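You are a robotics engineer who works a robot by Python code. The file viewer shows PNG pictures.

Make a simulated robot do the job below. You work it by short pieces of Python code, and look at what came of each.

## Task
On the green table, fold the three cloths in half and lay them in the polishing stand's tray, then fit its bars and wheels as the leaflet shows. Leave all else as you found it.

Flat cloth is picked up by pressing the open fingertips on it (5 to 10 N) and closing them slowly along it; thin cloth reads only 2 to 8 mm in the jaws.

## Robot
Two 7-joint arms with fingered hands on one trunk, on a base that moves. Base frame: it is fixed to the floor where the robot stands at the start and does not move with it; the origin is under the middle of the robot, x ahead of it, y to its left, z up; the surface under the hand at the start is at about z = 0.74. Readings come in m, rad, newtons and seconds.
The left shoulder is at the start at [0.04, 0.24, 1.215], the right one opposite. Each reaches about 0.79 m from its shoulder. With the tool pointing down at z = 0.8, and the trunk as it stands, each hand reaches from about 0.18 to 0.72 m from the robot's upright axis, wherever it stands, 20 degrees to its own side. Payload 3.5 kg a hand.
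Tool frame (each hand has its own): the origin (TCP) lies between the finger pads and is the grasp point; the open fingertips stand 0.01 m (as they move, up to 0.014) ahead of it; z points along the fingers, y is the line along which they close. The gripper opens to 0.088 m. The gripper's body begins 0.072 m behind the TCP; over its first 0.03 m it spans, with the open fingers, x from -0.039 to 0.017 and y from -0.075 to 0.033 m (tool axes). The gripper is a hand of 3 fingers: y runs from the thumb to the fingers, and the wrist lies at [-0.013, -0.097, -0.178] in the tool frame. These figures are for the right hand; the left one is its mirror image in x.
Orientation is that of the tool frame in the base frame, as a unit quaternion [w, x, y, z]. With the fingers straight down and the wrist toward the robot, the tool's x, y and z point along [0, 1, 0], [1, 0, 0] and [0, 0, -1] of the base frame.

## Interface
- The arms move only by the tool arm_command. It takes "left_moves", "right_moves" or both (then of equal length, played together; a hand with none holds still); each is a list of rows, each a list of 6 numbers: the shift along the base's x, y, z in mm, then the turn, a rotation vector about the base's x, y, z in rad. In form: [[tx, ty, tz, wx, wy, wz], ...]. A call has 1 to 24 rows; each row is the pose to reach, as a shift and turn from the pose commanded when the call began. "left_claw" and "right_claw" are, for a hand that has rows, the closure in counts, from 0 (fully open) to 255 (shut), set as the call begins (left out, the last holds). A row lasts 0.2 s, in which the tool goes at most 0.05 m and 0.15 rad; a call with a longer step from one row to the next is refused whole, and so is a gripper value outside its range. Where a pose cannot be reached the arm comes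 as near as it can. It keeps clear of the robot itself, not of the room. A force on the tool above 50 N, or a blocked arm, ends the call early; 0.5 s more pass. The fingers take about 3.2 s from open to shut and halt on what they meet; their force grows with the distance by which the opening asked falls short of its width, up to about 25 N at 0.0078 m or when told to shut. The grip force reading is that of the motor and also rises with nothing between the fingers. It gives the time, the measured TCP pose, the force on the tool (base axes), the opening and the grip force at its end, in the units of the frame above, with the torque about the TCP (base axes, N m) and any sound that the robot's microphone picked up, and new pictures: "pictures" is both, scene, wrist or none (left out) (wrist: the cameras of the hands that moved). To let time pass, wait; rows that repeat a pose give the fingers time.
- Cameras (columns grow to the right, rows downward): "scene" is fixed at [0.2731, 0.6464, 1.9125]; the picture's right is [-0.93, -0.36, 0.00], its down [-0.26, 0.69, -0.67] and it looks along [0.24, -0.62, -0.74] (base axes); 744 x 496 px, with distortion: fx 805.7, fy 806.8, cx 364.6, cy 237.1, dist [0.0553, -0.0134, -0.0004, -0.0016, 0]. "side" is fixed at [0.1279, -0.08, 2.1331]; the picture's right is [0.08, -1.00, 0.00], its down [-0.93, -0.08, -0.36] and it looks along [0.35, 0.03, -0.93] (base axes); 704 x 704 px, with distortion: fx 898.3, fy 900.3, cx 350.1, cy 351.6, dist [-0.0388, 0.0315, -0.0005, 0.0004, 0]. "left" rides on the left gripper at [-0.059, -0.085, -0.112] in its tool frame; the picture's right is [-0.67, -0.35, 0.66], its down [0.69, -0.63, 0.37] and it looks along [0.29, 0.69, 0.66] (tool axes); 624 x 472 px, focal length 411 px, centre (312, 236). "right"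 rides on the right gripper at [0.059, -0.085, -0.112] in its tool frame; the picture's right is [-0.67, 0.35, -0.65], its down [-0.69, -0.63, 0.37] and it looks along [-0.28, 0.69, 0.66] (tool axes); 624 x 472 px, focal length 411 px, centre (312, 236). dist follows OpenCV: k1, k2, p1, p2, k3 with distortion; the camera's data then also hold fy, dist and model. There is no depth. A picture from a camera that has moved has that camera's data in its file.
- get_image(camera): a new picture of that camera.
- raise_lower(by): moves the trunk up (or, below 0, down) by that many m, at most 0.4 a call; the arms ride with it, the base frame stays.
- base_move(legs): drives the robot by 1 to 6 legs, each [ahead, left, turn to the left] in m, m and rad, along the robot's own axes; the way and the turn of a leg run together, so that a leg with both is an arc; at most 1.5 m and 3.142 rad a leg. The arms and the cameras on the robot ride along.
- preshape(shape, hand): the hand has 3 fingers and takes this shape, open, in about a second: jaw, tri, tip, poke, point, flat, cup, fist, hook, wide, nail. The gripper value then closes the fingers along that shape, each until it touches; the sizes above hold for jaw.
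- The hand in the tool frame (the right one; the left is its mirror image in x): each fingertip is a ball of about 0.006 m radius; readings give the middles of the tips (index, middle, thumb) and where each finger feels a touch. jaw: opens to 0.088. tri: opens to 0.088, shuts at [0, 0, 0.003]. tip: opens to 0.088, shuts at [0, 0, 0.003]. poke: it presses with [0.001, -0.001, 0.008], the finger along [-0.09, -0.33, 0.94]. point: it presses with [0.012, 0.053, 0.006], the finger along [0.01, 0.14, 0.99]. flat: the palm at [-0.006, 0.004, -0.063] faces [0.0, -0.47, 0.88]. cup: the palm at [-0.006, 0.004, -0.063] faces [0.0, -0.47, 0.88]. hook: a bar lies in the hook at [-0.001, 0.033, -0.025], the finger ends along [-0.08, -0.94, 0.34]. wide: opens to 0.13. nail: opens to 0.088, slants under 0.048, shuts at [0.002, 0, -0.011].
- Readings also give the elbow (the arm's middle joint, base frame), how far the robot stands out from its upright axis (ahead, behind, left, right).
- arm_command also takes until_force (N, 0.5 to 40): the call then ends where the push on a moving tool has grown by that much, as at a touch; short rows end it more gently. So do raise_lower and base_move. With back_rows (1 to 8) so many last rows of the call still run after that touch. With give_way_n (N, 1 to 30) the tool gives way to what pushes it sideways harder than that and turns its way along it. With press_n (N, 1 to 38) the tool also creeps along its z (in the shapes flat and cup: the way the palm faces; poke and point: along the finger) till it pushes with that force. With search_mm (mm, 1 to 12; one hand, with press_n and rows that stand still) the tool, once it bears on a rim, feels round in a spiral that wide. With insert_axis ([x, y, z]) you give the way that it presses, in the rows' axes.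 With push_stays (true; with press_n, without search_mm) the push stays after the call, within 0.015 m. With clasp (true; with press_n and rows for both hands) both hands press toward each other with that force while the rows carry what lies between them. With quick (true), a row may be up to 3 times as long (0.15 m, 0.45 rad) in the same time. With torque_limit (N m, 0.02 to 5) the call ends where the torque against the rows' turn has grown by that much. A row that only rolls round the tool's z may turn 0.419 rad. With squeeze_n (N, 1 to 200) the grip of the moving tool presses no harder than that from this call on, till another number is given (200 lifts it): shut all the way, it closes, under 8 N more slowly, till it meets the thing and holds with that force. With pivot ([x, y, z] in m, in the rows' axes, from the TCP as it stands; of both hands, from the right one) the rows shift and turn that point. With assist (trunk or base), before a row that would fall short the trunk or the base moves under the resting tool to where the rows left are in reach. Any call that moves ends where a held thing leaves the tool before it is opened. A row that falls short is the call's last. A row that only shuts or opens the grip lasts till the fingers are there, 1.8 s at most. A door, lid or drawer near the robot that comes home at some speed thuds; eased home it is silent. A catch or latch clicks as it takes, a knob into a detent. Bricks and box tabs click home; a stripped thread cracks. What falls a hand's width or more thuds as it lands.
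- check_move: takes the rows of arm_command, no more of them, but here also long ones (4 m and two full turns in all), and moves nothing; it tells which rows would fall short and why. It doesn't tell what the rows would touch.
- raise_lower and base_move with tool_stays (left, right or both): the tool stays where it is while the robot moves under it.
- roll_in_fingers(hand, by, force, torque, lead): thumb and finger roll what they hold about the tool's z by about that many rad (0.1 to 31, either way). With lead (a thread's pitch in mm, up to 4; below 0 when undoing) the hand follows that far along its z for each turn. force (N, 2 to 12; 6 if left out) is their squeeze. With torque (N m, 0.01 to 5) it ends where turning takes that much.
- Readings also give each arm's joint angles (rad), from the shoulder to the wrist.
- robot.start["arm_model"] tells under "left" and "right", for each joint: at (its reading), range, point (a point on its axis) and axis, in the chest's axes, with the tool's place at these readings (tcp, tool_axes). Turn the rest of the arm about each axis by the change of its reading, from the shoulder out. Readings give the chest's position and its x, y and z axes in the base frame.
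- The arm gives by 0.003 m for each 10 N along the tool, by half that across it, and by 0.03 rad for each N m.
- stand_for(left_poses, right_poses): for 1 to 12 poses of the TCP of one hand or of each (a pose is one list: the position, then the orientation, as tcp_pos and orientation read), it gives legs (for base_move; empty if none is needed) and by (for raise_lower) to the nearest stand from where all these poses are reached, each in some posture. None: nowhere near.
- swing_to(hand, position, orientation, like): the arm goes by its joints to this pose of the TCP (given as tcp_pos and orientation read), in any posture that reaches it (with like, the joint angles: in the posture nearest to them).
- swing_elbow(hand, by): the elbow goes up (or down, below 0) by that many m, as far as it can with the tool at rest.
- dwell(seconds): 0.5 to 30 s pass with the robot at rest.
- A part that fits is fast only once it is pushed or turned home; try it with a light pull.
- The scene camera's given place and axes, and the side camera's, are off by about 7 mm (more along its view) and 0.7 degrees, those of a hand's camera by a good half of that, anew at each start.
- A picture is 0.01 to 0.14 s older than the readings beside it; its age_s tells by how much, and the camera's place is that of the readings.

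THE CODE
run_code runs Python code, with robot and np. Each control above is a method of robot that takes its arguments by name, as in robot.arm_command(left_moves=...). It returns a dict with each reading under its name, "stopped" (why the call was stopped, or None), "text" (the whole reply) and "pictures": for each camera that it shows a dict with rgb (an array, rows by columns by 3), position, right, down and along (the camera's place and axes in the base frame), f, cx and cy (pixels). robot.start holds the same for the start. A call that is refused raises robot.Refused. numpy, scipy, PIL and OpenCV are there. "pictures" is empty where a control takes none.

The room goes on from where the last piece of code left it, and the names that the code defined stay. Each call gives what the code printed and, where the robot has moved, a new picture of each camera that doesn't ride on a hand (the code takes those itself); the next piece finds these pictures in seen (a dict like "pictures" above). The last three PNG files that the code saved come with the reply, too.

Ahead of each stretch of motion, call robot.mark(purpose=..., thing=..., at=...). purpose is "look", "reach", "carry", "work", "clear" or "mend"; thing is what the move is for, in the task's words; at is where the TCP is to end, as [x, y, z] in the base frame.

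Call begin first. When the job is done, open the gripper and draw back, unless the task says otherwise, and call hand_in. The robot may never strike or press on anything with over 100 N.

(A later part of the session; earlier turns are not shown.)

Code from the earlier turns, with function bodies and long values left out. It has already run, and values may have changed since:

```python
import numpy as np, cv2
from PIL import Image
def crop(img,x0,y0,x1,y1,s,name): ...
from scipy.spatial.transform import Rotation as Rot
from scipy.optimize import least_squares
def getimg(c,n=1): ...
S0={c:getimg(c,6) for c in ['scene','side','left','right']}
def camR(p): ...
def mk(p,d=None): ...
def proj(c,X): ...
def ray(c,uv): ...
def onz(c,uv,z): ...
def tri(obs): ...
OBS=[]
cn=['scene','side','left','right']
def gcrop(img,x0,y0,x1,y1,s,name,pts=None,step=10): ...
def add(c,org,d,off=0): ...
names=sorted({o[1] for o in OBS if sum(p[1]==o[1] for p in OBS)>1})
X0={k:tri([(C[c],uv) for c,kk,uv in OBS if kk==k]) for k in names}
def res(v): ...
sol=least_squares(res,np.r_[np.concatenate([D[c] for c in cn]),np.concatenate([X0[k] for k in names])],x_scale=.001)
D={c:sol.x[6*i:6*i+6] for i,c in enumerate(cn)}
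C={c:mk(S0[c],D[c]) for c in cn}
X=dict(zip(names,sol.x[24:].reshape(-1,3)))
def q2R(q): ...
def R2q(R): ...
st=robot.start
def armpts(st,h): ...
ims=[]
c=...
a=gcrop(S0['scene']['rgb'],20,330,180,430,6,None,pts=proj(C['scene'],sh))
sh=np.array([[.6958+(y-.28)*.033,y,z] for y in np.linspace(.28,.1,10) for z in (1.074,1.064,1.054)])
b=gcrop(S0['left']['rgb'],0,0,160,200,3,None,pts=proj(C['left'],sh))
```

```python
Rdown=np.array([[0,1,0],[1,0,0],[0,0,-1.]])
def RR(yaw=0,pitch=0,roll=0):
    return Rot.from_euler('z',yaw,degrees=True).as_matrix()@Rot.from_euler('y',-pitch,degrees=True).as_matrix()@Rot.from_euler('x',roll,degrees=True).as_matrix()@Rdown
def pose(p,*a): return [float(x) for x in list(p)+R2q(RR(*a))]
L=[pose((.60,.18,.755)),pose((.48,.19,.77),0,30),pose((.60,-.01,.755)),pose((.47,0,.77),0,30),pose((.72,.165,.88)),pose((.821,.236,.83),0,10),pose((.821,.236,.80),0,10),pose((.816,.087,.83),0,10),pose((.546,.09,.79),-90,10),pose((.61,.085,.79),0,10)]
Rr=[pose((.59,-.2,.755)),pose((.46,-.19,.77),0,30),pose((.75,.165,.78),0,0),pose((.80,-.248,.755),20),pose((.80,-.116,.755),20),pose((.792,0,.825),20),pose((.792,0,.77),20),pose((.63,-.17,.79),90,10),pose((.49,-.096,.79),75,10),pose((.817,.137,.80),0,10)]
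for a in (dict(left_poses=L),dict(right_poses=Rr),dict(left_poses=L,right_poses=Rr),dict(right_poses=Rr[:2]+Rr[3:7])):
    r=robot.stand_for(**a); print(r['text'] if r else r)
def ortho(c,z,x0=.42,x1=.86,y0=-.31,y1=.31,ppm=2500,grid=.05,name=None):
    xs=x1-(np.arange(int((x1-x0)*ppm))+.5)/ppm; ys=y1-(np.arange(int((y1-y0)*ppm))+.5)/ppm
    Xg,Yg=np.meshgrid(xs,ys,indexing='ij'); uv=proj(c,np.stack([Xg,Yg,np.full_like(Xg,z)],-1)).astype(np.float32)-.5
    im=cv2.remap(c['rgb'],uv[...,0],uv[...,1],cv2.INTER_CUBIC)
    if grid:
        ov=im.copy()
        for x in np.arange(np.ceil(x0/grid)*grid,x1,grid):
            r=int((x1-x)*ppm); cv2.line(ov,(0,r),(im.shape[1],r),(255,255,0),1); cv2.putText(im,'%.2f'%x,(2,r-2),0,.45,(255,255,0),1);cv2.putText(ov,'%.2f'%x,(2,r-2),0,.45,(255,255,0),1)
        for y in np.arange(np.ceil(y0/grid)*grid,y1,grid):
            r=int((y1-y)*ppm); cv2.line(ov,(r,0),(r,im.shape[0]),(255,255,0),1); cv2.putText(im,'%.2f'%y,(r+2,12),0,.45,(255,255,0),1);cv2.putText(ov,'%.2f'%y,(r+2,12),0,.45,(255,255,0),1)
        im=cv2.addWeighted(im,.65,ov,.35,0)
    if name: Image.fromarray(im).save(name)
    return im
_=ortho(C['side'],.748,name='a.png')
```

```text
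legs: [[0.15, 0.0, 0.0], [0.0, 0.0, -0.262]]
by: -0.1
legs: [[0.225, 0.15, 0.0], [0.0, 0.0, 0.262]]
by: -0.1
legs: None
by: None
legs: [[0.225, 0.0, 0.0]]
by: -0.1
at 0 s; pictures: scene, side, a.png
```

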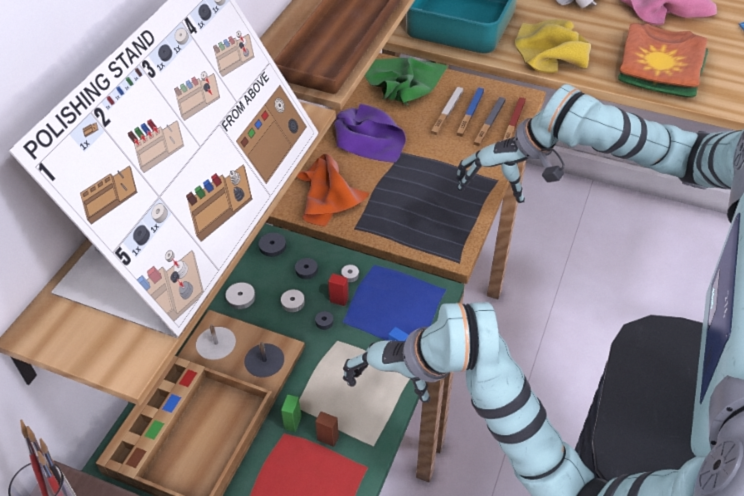

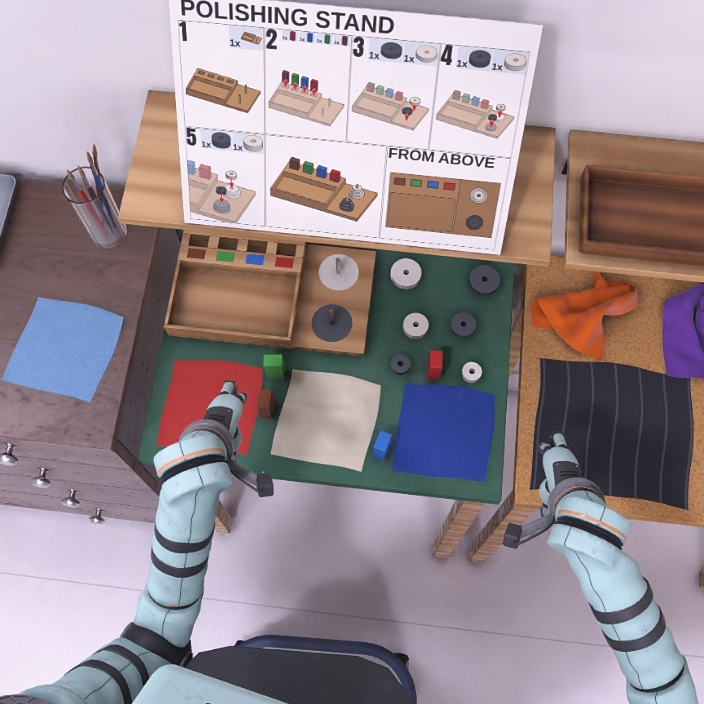

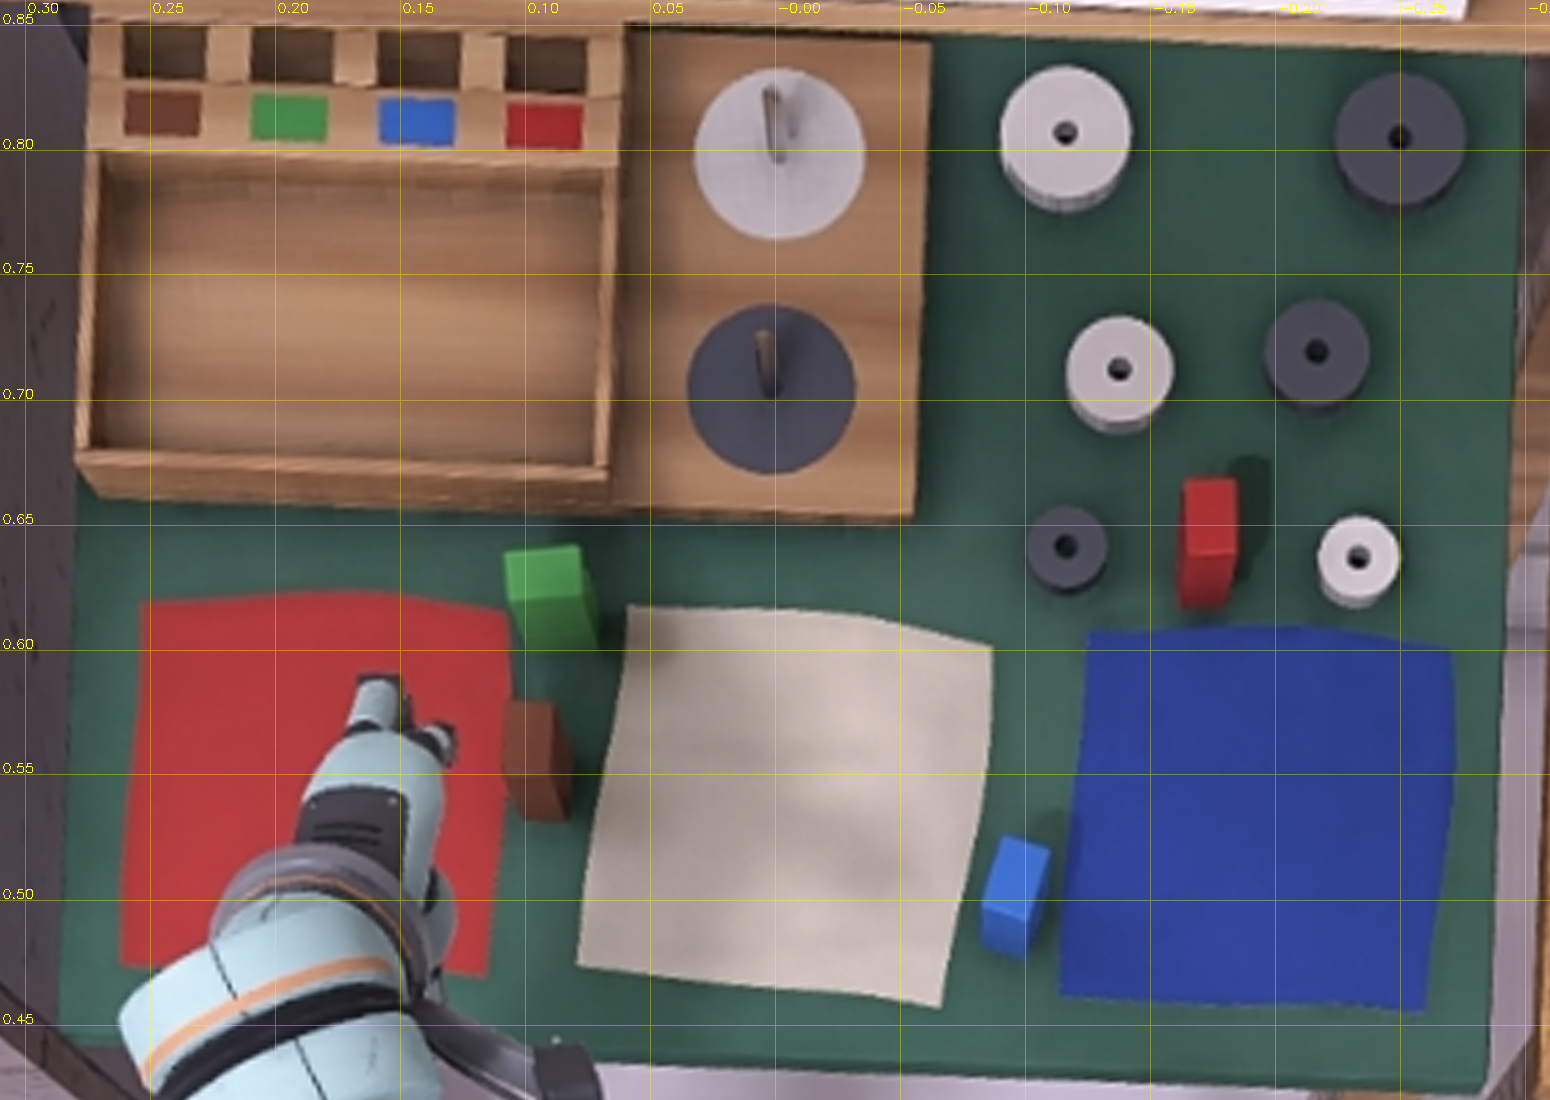

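```python
a=ortho(C['side'],.0,x0=0,x1=.6,y0=-.45,y1=.45,ppm=850,grid=.1); b=ortho(C['scene'],.0,x0=0,x1=.6,y0=-.45,y1=.45,ppm=850,grid=.1)
a2=ortho(C['side'],.25,x0=0,x1=.6,y0=-.45,y1=.45,ppm=850,grid=.1); b2=ortho(C['scene'],.25,x0=0,x1=.6,y0=-.45,y1=.45,ppm=850,grid=.1)
Image.fromarray(np.vstack([np.hstack([a,b]),np.hstack([a2,b2])])).save('a.png')
AM={h:{k:np.array(v) for k,v in robot.start['arm_model'][h].items()} for h in('left','right')}
def fk(h,q):
    m=AM[h]; R=np.eye(3); t=np.zeros(3); pts=[];axs=[]
    for i in range(7):
        p=R@m['point'][i]+t; a=R@m['axis'][i]; a/=np.linalg.norm(a); pts.append(p);axs.append(a)
        Ri=Rot.from_rotvec(a*(q[i]-m['at'][i])).as_matrix(); R=Ri@R; t=Ri@(t-p)+p
    return R@m['tcp']+t, R@m['tool_axes'].T, np.array(pts), np.array(axs)
def ik(h,p,R,cp,cA,q0):
    pc=cA@(np.array(p)-cp); Rc=cA@R; m=AM[h]; q=np.array(q0,float)
    lo,hi=m['range'][:,0]+.03,m['range'][:,1]-.03
    for it in range(60):
        t,Rt,pts,axs=fk(h,q); e=np.r_[pc-t,.2*Rot.from_matrix(Rc@Rt.T).as_rotvec()]
        if np.linalg.norm(e)<2e-4:break
        J=np.vstack([np.cross(axs,t-pts).T,.2*axs.T])
        dq=J.T@np.linalg.solve(J@J.T+1e-4*np.eye(6),e)
        sat=((q<=lo)&(dq<0))|((q>=hi)&(dq>0))
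        if sat.any():
            J[:,sat]=0; dq=J.T@np.linalg.solve(J@J.T+1e-4*np.eye(6),e)
        q=np.clip(q+dq*min(1,.3/np.abs(dq).max()),lo,hi)
    return q,np.linalg.norm(e),cp+pts[3]@cA
cA=np.array(st['chest axes']); cp0=np.array(st['chest position'])
for dx,dy,dz in [(.15,0,0),(.15,0,-.1),(.17,0,-.1),(.17,0,-.15),(.17,0,-.2)]:
    print(dx,dy,dz)
    for h,PP in(('left',L),('right',Rr)):
        out=[]
        for ps in PP:
            q,e,el=ik(h,ps[:3],q2R(ps[3:]),cp0+[dx,dy,dz],cA,AM[h]['at']); out.append('%.0f(%.2f)'%(e*1000,q[3]))
        print('  ',h,out)
for h in AM:
    p=AM[h]['point']; print(np.linalg.norm(p[3]-p[1]),np.linalg.norm(p[5]-p[3]))
```

```text
0.15 0 0
   left ['0(1.72)', '0(2.00)', '0(1.42)', '0(1.74)', '0(1.54)', '0(0.94)', '0(0.81)', '0(0.83)', '0(1.57)', '0(1.74)']
   right ['0(1.76)', '0(2.02)', '72(0.36)', '2(0.19)', '4(0.19)', '0(0.50)', '26(0.09)', '0(1.13)', '0(1.90)', '73(0.06)']
0.15 0 -0.1
   left ['0(1.99)', '0(2.37)', '0(1.69)', '0(2.07)', '0(1.67)', '0(1.22)', '0(1.15)', '0(1.13)', '0(1.82)', '0(1.99)']
   right ['0(2.04)', '0(2.39)', '40(0.36)', '0(0.92)', '0(0.91)', '0(0.90)', '0(0.75)', '0(1.42)', '0(2.16)', '39(0.06)']
0.17 0 -0.1
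   left ['0(2.06)', '0(2.39)', '0(1.76)', '0(2.10)', '0(1.77)', '0(1.34)', '0(1.28)', '0(1.25)', '0(1.90)', '0(2.06)']
   right ['0(2.11)', '0(2.41)', '45(0.36)', '0(1.08)', '0(1.06)', '0(1.06)', '0(0.93)', '0(1.52)', '0(2.22)', '24(0.36)']
0.17 0 -0.15
   left ['0(2.16)', '13(2.48)', '0(1.85)', '0(2.23)', '0(1.79)', '0(1.41)', '0(1.37)', '0(1.33)', '0(1.99)', '0(2.15)']
   right ['0(2.21)', '19(2.48)', '1(0.19)', '0(1.19)', '0(1.18)', '0(1.14)', '0(1.05)', '0(1.61)', '0(2.32)', '12(0.36)']
0.17 0 -0.2
   left ['0(2.23)', '50(2.48)', '0(1.91)', '0(2.34)', '0(1.80)', '0(1.45)', '0(1.43)', '0(1.37)', '0(2.05)', '0(2.21)']
   right ['0(2.29)', '56(2.48)', '0(0.50)', '0(1.27)', '0(1.26)', '0(1.17)', '0(1.13)', '0(1.67)', '0(2.39)', '3(0.22)']
0.3024606090055364 0.287299721545288
0.3025067602550396 0.28735572031891066
at 0 s; pictures: a.png
```

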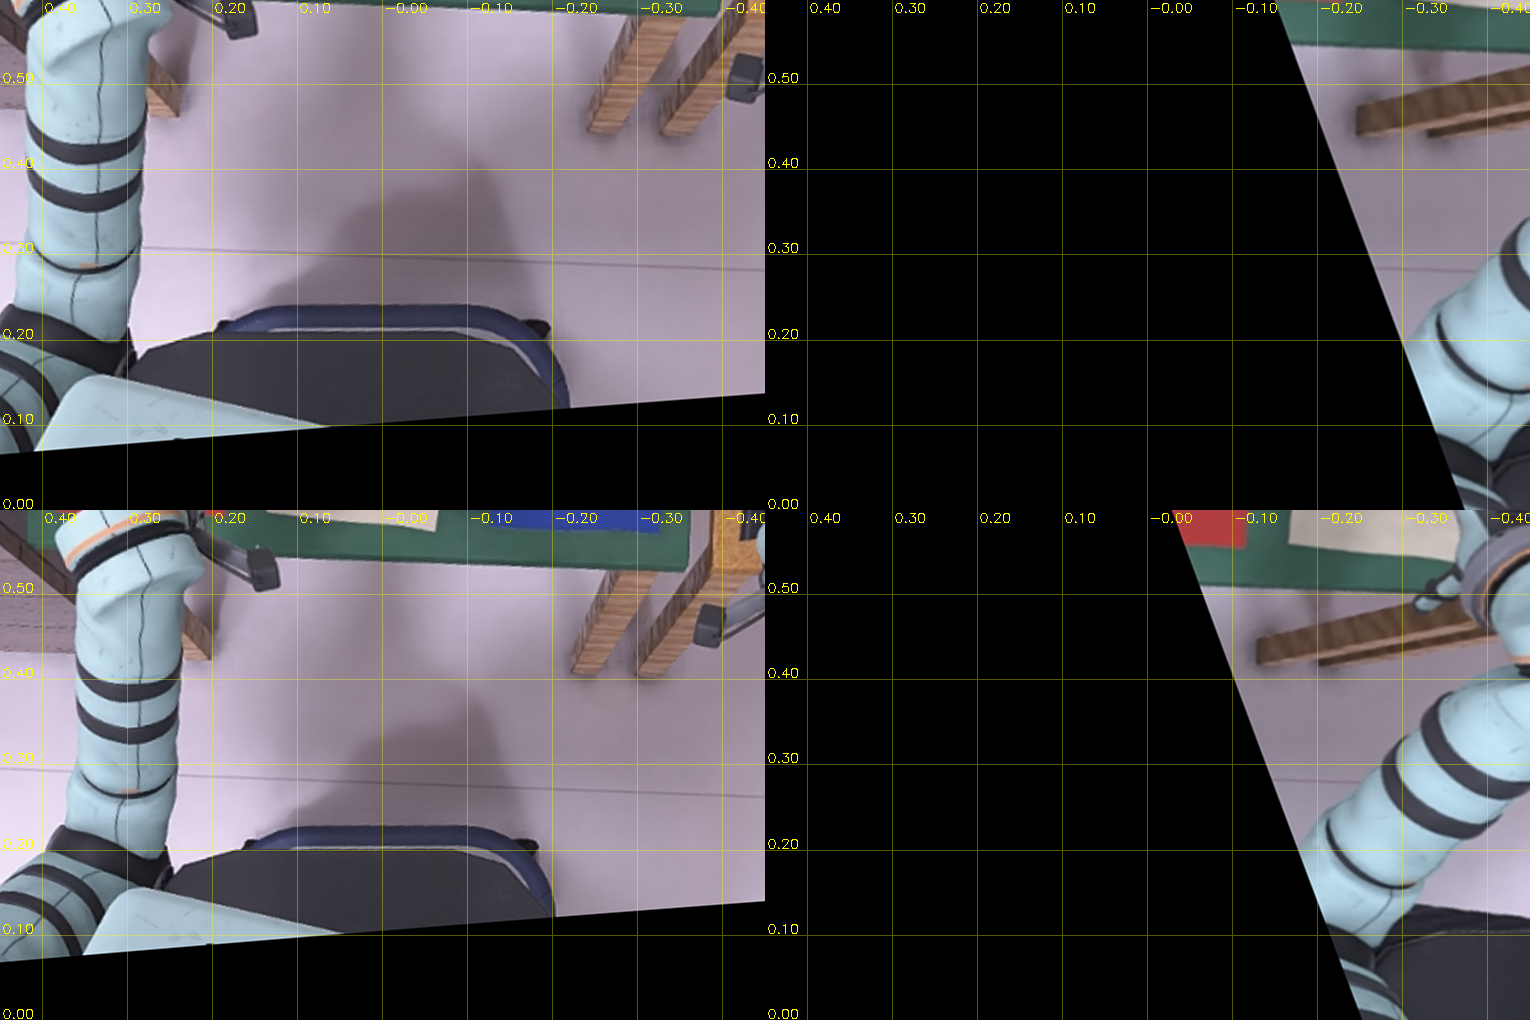

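```python
robot.mark(purpose='reach',thing='red cloth',at=[0.604,0.104,0.88])
r=robot.raise_lower(by=-0.09); print(r['text'])
if r['stopped'] is None and r['left_tcp_pos'][0]<0.46 and r['left_tcp_pos'][2]>0.86:
    r=robot.base_move(legs=[[0.16,0,0]]); print(r['text'])
cur=r
```

```text
time: 1.6
left_tcp_pos: [0.4432, 0.1042, 0.8828]
left_orientation: [0.0, 0.706, 0.708, 0.001]
left_force: [0.4, 0.1, -2.0]
left_wrist_torque: [0.01, -0.1, -0.03]
left_width: 0.0876
left_grip_force: 0.0
left_shape: jaw
left_fingertips: [[-0.0047, 0.0486, 0.002], [0.0095, 0.0495, 0.003], [-0.0005, -0.0495, 0.0008]]
left_joint angles: [0.59, 0.216, -0.414, 2.262, 1.101, -2.628, 1.696]
left_elbow: [0.218, 0.273, 0.856]
right_tcp_pos: [0.4069, -0.312, 0.8757]
right_orientation: [0.0, 0.707, 0.707, -0.001]
right_force: [0.0, -0.6, -0.5]
right_wrist_torque: [0.2, -0.14, 0.03]
right_width: 0.0876
right_grip_force: 0.2
right_shape: jaw
right_fingertips: [[0.0042, 0.0498, 0.0018], [-0.0095, 0.0497, 0.003], [-0.0001, -0.0499, 0.001]]
right_joint angles: [0.182, 1.333, -0.154, 2.409, 1.213, -1.497, 1.396]
right_elbow: [0.109, -0.53, 1.04]
trunk travel left (down, up): [-0.201, 0.254]
robot x, y, heading: [0.0002, 0.0001, -0.003]
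stands out: [0.51, 0.23, 0.34, 0.6]
chest position: [0.0239, -0.0013, 1.1227]
chest axes: [[0.9851, 0.0002, -0.1719], [0.0, 1.0, 0.0011], [0.1719, -0.0011, 0.9851]]
time: 3.7
left_tcp_pos: [0.6048, 0.1043, 0.8819]
left_orientation: [-0.001, 0.706, 0.708, 0.001]
left_force: [0.5, 0.3, -1.1]
left_wrist_torque: [0.14, -0.1, 0.16]
left_width: 0.0876
left_grip_force: 0.0
left_shape: jaw
left_fingertips: [[-0.0047, 0.0486, 0.002], [0.0095, 0.0495, 0.003], [-0.0005, -0.0495, 0.0008]]
left_joint angles: [0.59, 0.218, -0.414, 2.258, 1.098, -2.623, 1.693]
left_elbow: [0.379, 0.274, 0.856]
right_tcp_pos: [0.5688, -0.312, 0.8749]
right_orientation: [0.0, 0.708, 0.707, 0.0]
right_force: [0.3, -0.1, -1.2]
right_wrist_torque: [0.09, -0.03, -0.16]
right_width: 0.0876
right_grip_force: 0.2
right_shape: jaw
right_fingertips: [[0.0042, 0.0498, 0.0018], [-0.0095, 0.0497, 0.003], [-0.0001, -0.0499, 0.001]]
right_joint angles: [0.18, 1.328, -0.154, 2.407, 1.208, -1.494, 1.393]
right_elbow: [0.269, -0.529, 1.039]
trunk travel left (down, up): [-0.201, 0.254]
robot x, y, heading: [0.1612, -0.0006, 0.0]
stands out: [0.51, 0.24, 0.34, 0.6]
chest position: [0.1853, -0.0013, 1.1227]
chest axes: [[0.9851, 0.0001, -0.172], [0.0001, 1.0, 0.0011], [0.172, -0.0011, 0.9851]]
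at 4 s; pictures: scene, side
```

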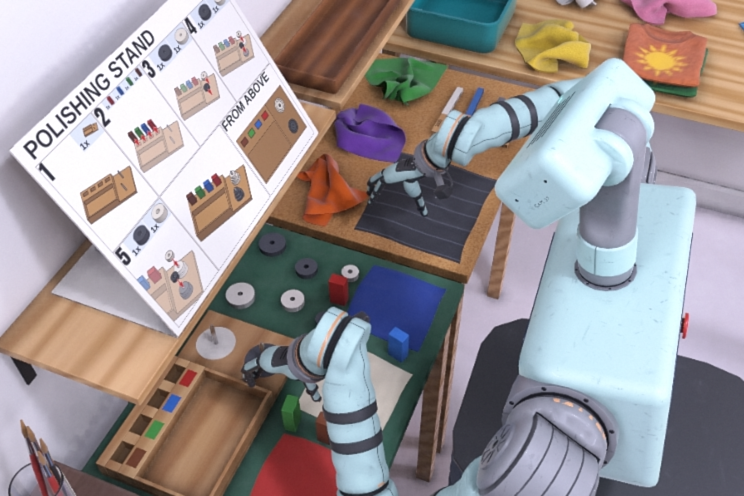

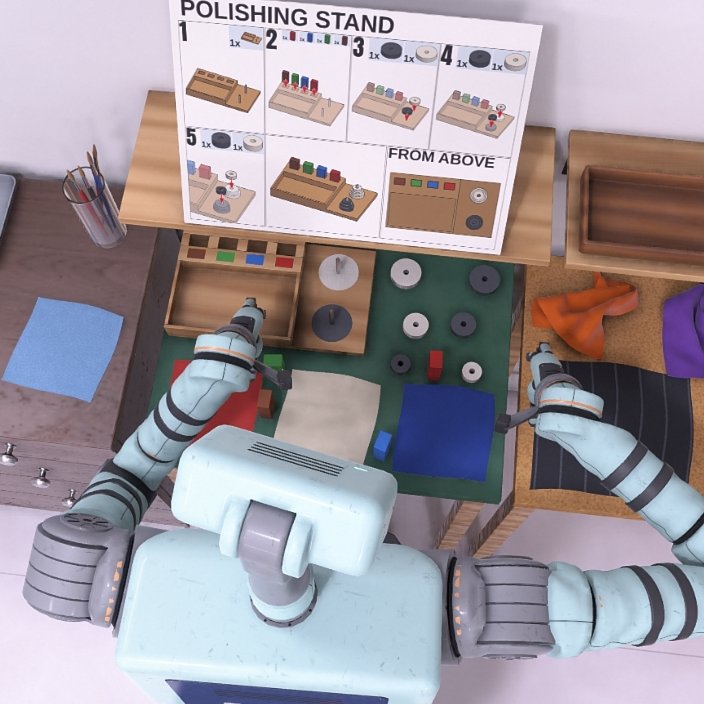

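```python
S1={c:getimg(c,4) for c in ['scene','side','left','right']}; st1=cur
gcrop(S1['left']['rgb'],0,0,624,472,2,'b.png');gcrop(S1['right']['rgb'],0,0,624,472,2,'c.png')
for z in(.8,.84,.86,.88,.9,.95): print(z,onz(C['side'],[(112,446),(158,230),(0,432)],z).round(3).tolist(),onz(C['scene'],[(58,458),(138,494)],z).round(3).tolist(),onz(C['left'],[(238,400),(205,230),(135.5,380),(213,466)],z).round(3).tolist(),onz(C['side'],[(123,316),(38,297),(92,400),(3,379)],z).round(3).tolist())
```

```text
0.8 [[0.454, 0.316, 0.8], [0.828, 0.303, 0.8], [0.462, 0.493, 0.8]] [[0.898, 0.282, 0.8], [0.757, 0.29, 0.8]] [[0.567, 0.33, 0.8], [0.83, 0.313, 0.8], [0.712, 0.51, 0.8], [0.529, 0.385, 0.8]] [[0.669, 0.336, 0.8], [0.691, 0.48, 0.8], [0.525, 0.36, 0.8], [0.548, 0.507, 0.8]]
0.84 [[0.445, 0.304, 0.84], [0.807, 0.292, 0.84], [0.452, 0.476, 0.84]] [[0.875, 0.295, 0.84], [0.74, 0.303, 0.84]] [[0.538, 0.29, 0.84], [0.765, 0.275, 0.84], [0.662, 0.446, 0.84], [0.505, 0.337, 0.84]] [[0.653, 0.323, 0.84], [0.674, 0.463, 0.84], [0.513, 0.347, 0.84], [0.535, 0.489, 0.84]]
0.86 [[0.44, 0.298, 0.86], [0.796, 0.286, 0.86], [0.447, 0.467, 0.86]] [[0.864, 0.302, 0.86], [0.731, 0.31, 0.86]] [[0.523, 0.27, 0.86], [0.732, 0.257, 0.86], [0.638, 0.414, 0.86], [0.493, 0.314, 0.86]] [[0.644, 0.317, 0.86], [0.666, 0.455, 0.86], [0.507, 0.34, 0.86], [0.529, 0.481, 0.86]]
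0.88 [[0.435, 0.293, 0.88], [0.786, 0.28, 0.88], [0.442, 0.459, 0.88]] [[0.853, 0.308, 0.88], [0.722, 0.316, 0.88]] [[0.509, 0.25, 0.88], [0.699, 0.238, 0.88], [0.613, 0.381, 0.88], [0.481, 0.29, 0.88]] [[0.636, 0.311, 0.88], [0.657, 0.447, 0.88], [0.501, 0.334, 0.88], [0.523, 0.472, 0.88]]
0.9 [[0.43, 0.287, 0.9], [0.775, 0.275, 0.9], [0.437, 0.45, 0.9]] [[0.841, 0.315, 0.9], [0.714, 0.323, 0.9]] [[0.494, 0.231, 0.9], [0.666, 0.219, 0.9], [0.589, 0.349, 0.9], [0.469, 0.266, 0.9]] [[0.628, 0.304, 0.9], [0.649, 0.438, 0.9], [0.495, 0.327, 0.9], [0.516, 0.463, 0.9]]
0.95 [[0.418, 0.272, 0.95], [0.749, 0.26, 0.95], [0.425, 0.429, 0.95]] [[0.813, 0.332, 0.95], [0.692, 0.339, 0.95]] [[0.457, 0.181, 0.95], [0.585, 0.173, 0.95], [0.527, 0.268, 0.95], [0.439, 0.207, 0.95]] [[0.608, 0.289, 0.95], [0.628, 0.417, 0.95], [0.48, 0.311, 0.95], [0.501, 0.441, 0.95]]
at 4 s; pictures: b.png, c.png
```

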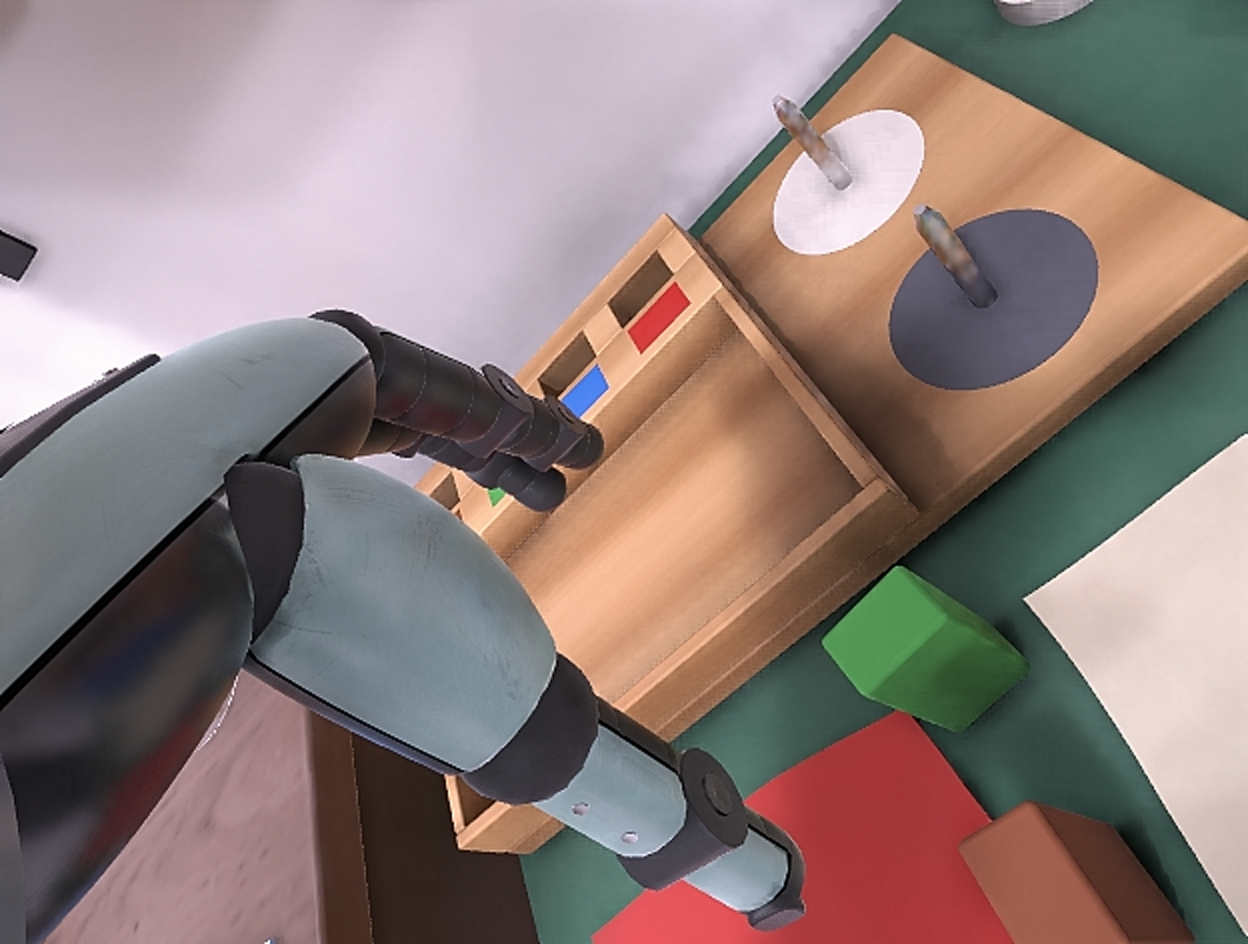

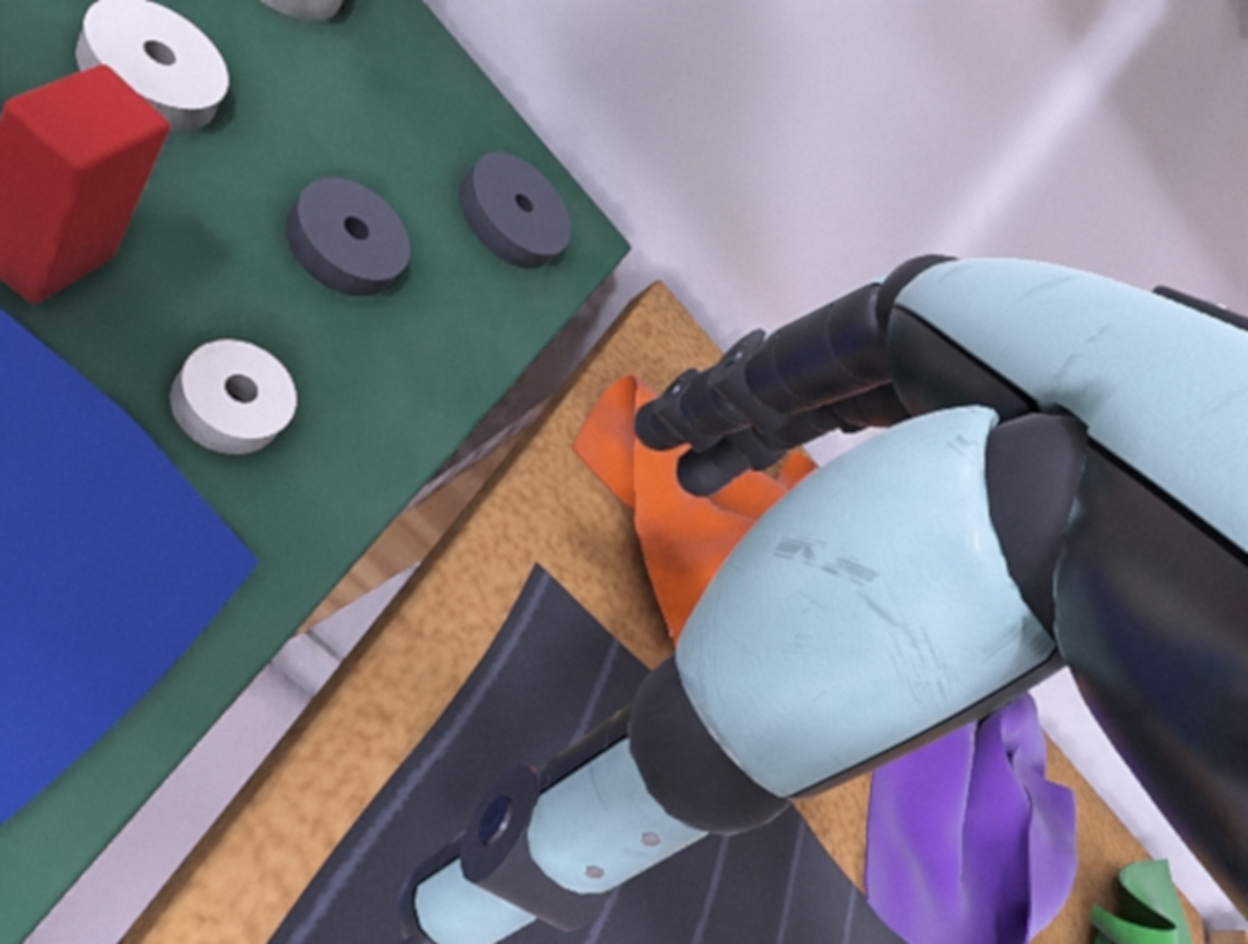

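```python
from scipy.interpolate import PchipInterpolator, CubicSpline
from scipy.spatial.transform import Slerp
LOG=[]
def tp(h,s=None):
    s=s or cur; return np.array(s[h+'_tcp_pos'],float),q2R(s[h+'_orientation'])
def claw(w): return int(np.clip(round(255*(1-w/.088)),0,255))
def mkrows(h,wps,v=.2,w=.6,n=None,start=None,ease=True):
    p0,R0=start or tp(h)
    Ps=[p0]+[np.array(a[0],float) for a in wps]; Rs=[R0]
    for a in wps: Rs.append(a[1] if len(a)>1 and a[1] is not None else Rs[-1])
    rv=np.array([Rot.from_matrix(R@R0.T).as_rotvec() for R in Rs]); Ps=np.array(Ps)
    seg=np.maximum(np.linalg.norm(np.diff(Ps,axis=0),axis=1)/v,np.linalg.norm(np.diff(rv,axis=0),axis=1)/w)+1e-6
    s=np.r_[0,np.cumsum(seg)]; f=PchipInterpolator(s,np.c_[(Ps-p0)*1000,rv])
    n=n or max(2,int(np.ceil(s[-1]/.2*(1.25 if ease else 1))))
    while True:
        u=np.arange(1,n+1)/n
        if ease: u=.55*u+.45*(3*u*u-2*u**3)
        rows=f(u*s[-1]); a=np.vstack([np.zeros(6),rows])
        dr=[(Rot.from_rotvec(a[i+1,3:])*Rot.from_rotvec(a[i,3:]).inv()).magnitude() for i in range(n)]
        if np.linalg.norm(np.diff(a[:,:3],axis=0),axis=1).max()<49 and max(dr)<.147: break
        n+=1
    return rows
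def brief(r,h):
    p,R=tp(h,r); e=Rot.from_matrix(R@Rdown.T).as_euler('ZYX',degrees=True)
    print(h,'t',r['time'],'p',p,'ypr',np.round([e[0],-e[1],e[2]],1),'F',r[h+'_force'],'w',r[h+'_width'],'g',r[h+'_grip_force'],'el',r[h+'_elbow'],'stop:',r['stopped'])
    for k in r:
        if k not in robot.start and k!='pictures': print('   ',k,':',r[k])
def cmd(h,rows,c=None,**kw):
    global cur
    a={h+'_moves':np.round(np.array(rows,float),4).tolist()}
    if c is not None: a[h+'_claw']=int(c)
    r=robot.arm_command(**a,**kw); cur=r; LOG.append({k:v for k,v in r.items() if k!='pictures'}); brief(r,h); return r
def go(h,wps,c=None,v=.2,w=.6,n=None,ease=True,start=None,check=True,**kw):
    rows=mkrows(h,wps,v,w,n,start,ease)
    assert len(rows)<=24,len(rows)
    if check:
        t=robot.check_move(**{h+'_moves':np.round(rows,4).tolist()})['text']
        if 'short' in t and 'no row' not in t.lower() and 'none' not in t.lower(): print('CHECK:',t); raise RuntimeError('check')
    return cmd(h,rows,c,**kw)
rows=mkrows('left',[((.598,.165,.85),RR(-2)),((.5975,.182,.775),RR(-3))],n=11)
print(robot.check_move(left_moves=rows.tolist()))
```

```text
{'stopped': None, 'text': 'every row is in reach\nleft fingertips at the last pose, as now bent (base frame): [[0.645, 0.175, 0.774], [0.647, 0.189, 0.773], [0.547, 0.186, 0.775]]', 'every row is in reach': '', 'left fingertips at the last pose, as now bent (base frame)': [[0.645, 0.175, 0.774], [0.647, 0.189, 0.773], [0.547, 0.186, 0.775]], 'pictures': {}}
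at 4 s; pictures: scene, side
```

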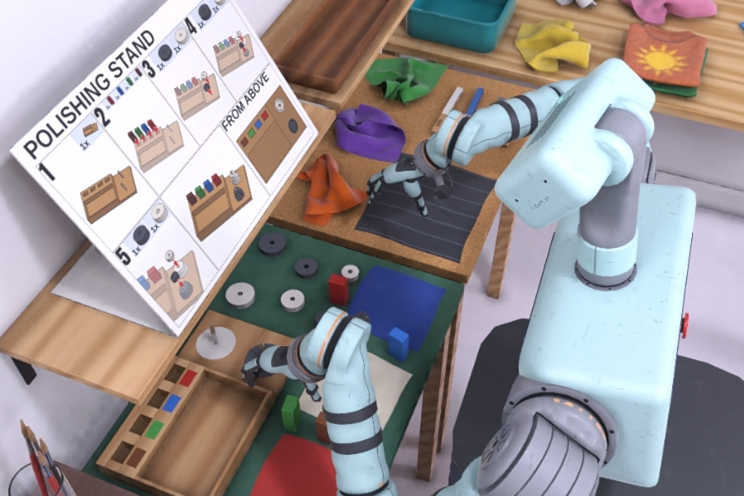

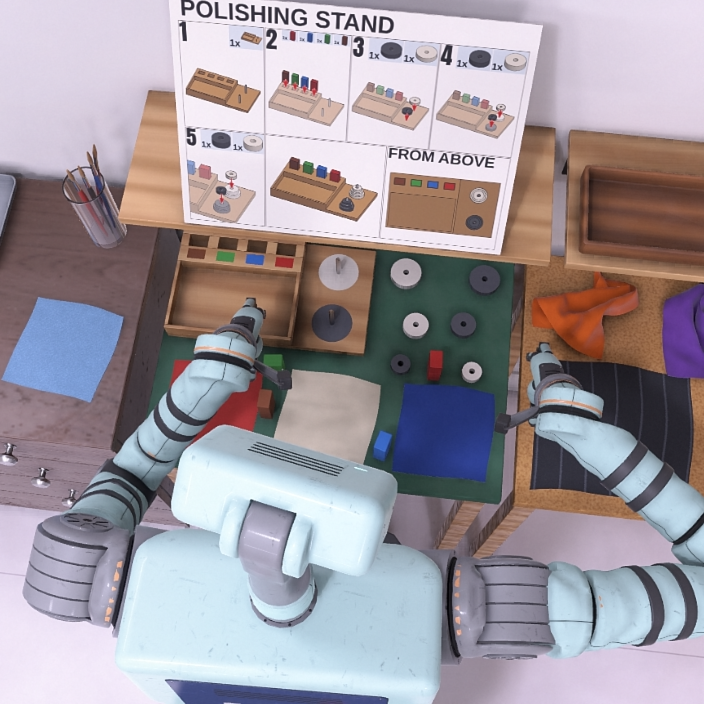

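```python
def go(h,wps,c=None,v=.2,w=.6,n=None,ease=True,start=None,check=True,**kw):
    rows=mkrows(h,wps,v,w,n,start,ease)
    assert len(rows)<=24,len(rows)
    if check:
        t=robot.check_move(**{h+'_moves':np.round(rows,4).tolist()})['text']
        if 'every row is in reach' not in t: print('CHECK:',t); raise RuntimeError('check')
    return cmd(h,rows,c,**kw)
VIEWS=[]
def hv(h,name='a.png',n=3,s=2):
    p=getimg(h,n); VIEWS.append((h,p,{k:v for k,v in cur.items() if k!='pictures'}))
    if name: gcrop(p['rgb'],0,0,624,472,s,name)
    print('view',len(VIEWS)-1); return p
robot.mark(purpose='reach',thing='red cloth',at=[.5975,.182,.757])
r=go('left',[((.598,.165,.85),RR(-2)),((.5975,.182,.775),RR(-3))],c=claw(.030),n=10)
print(r['left_fingertips'],r['left_joint angles'])
p=hv('left')
```

```text
left t 6.6 p [0.597  0.1823 0.7767] ypr [-2.8  0.  -0.2] F [1.3, -0.6, -0.9] w 0.0287 g 0.1 el [0.298, 0.383, 0.86] stop: None
    left joints allow a turn about the tool's z of : [5.236, -1.047]
[[-0.0051, 0.0213, 0.0024], [0.0094, 0.0204, 0.0031], [-0.0008, -0.0222, 0.0023]] [0.304, 0.557, -0.424, 2.203, 0.757, -1.806, 1.239]
view 0
at 7 s; pictures: scene, side, a.png
```

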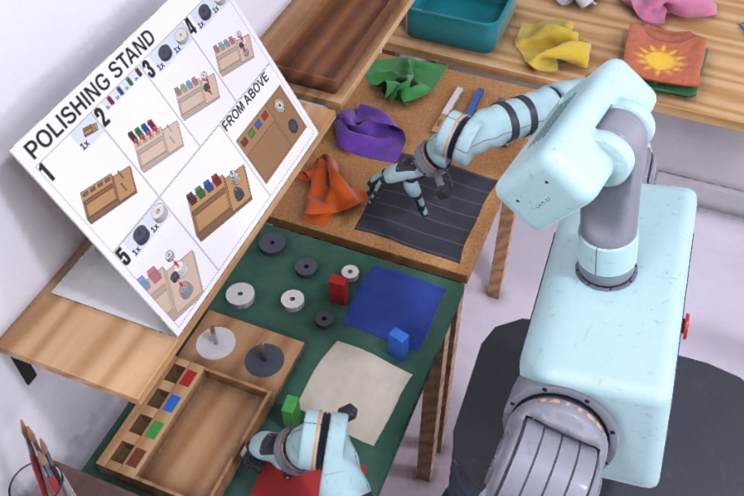

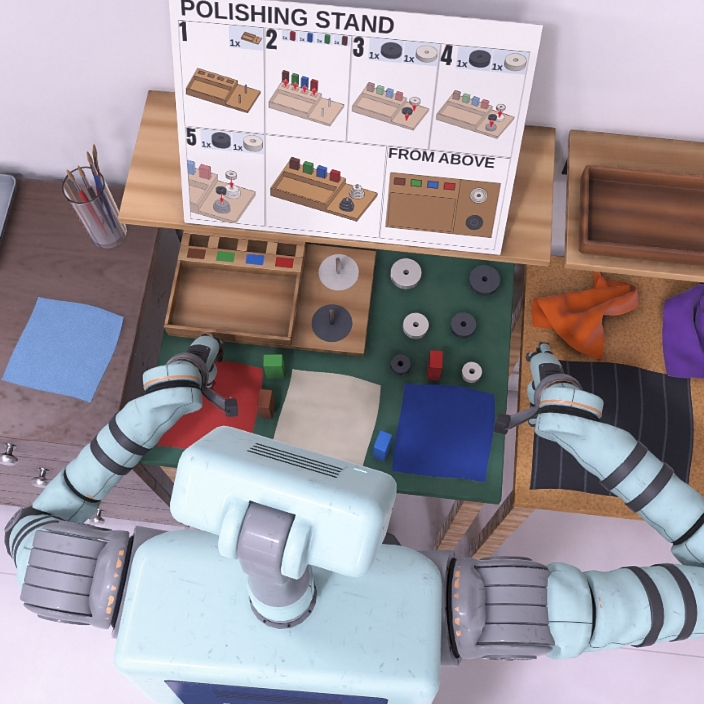

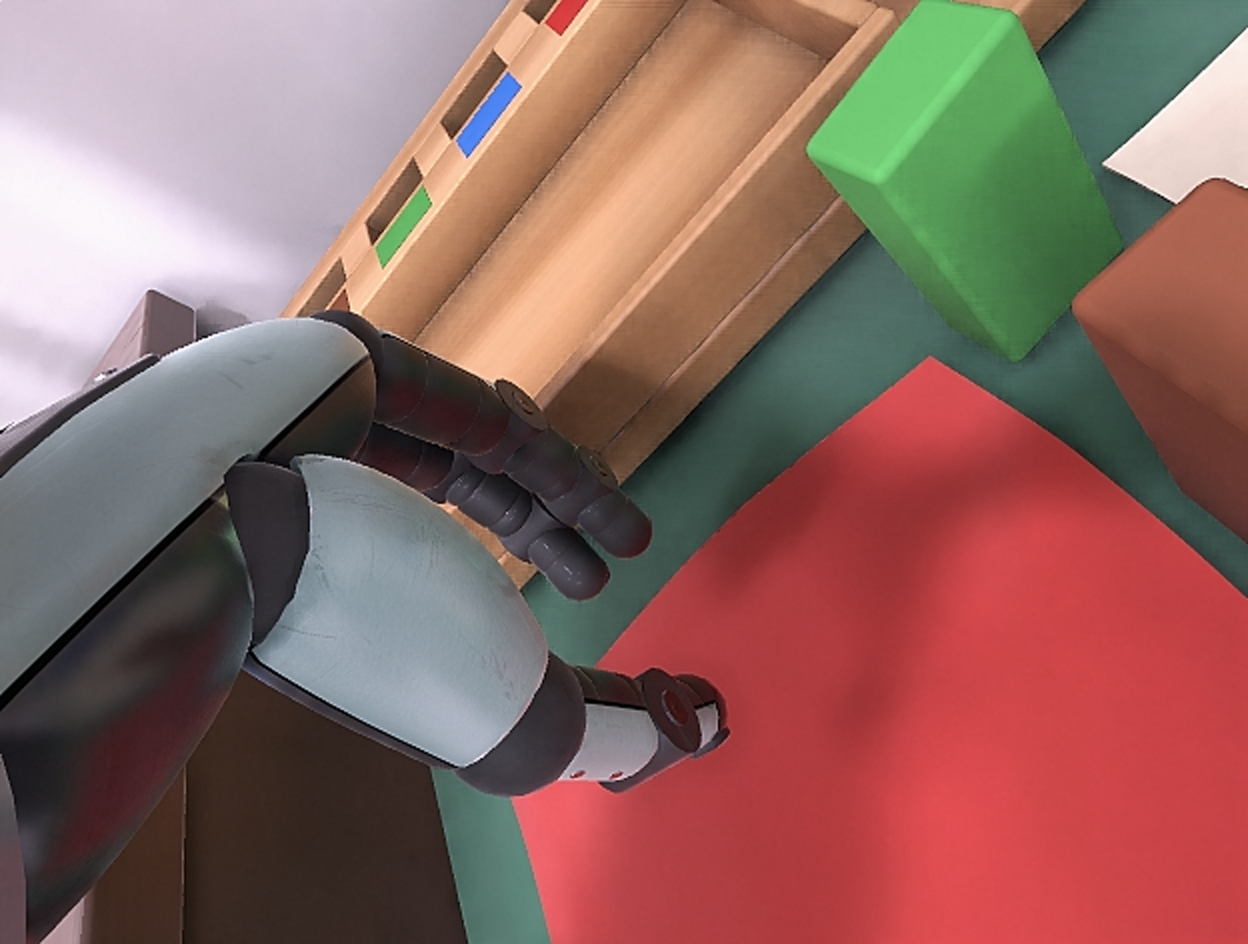

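```python
r=cmd('left',[[0,0,-8,0,0,0],[0,0,-15,0,0,0],[0,0,-19,0,0,0],[0,0,-22,0,0,0],[0,0,-25,0,0,0],[0,0,-28,0,0,0],[0,0,-31,0,0,0]],until_force=5)
print(r['text'])
p=hv('left')
```

```text
left t 8.8 p [0.5968 0.1828 0.7505] ypr [-2.8  0.  -0.2] F [1.3, -0.2, 1.3] w 0.0287 g 0.1 el [0.289, 0.385, 0.858] stop: stopped in row 7 (left hand): the force on the tool changed by as much as was asked; the commanded pose now lies on the row's line, as far along as the tool got
    left joints allow a turn about the tool's z of : [5.236, -1.047]
    stopped in row 7 (left hand) : the force on the tool changed by as much as was asked; the commanded pose now lies on the row's line, as far along as the tool got
time: 8.8
left_tcp_pos: [0.5968, 0.1828, 0.7505]
left_orientation: [0.001, 0.724, 0.69, -0.001]
left_force: [1.3, -0.2, 1.3]
left_wrist_torque: [0.05, 0.14, 0.23]
left_width: 0.0287
left_grip_force: 0.1
left_shape: jaw
left_fingertips: [[-0.0051, 0.0213, 0.0024], [0.0094, 0.0204, 0.0031], [-0.0004, -0.0207, 0.0027]]
left_joint angles: [0.276, 0.562, -0.461, 2.143, 0.672, -1.684, 1.201]
left_elbow: [0.289, 0.385, 0.858]
right_tcp_pos: [0.5689, -0.3119, 0.8747]
right_orientation: [0.0, 0.708, 0.707, 0.0]
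right_force: [-0.6, 2.1, -0.9]
right_wrist_torque: [-0.09, -0.1, -0.24]
right_width: 0.0876
right_grip_force: 0.1
right_shape: jaw
right_fingertips: [[0.0042, 0.0498, 0.0018], [-0.0095, 0.0497, 0.003], [-0.0001, -0.0499, 0.001]]
right_joint angles: [0.183, 1.326, -0.155, 2.405, 1.208, -1.494, 1.391]
right_elbow: [0.27, -0.529, 1.038]
left joints allow a turn about the tool's z of: [5.236, -1.047]
trunk travel left (down, up): [-0.201, 0.254]
robot x, y, heading: [0.161, -0.0006, 0.0]
stands out: [0.49, 0.24, 0.46, 0.6]
chest position: [0.1846, -0.0008, 1.1227]
chest axes: [[0.9852, 0.0, -0.1716], [0.0001, 1.0, 0.0007], [0.1716, -0.0007, 0.9852]]
stopped in row 7 (left hand): the force on the tool changed by as much as was asked; the commanded pose now lies on the row's line, as far along as the tool got
view 1
at 9 s; pictures: scene, side, a.png
```

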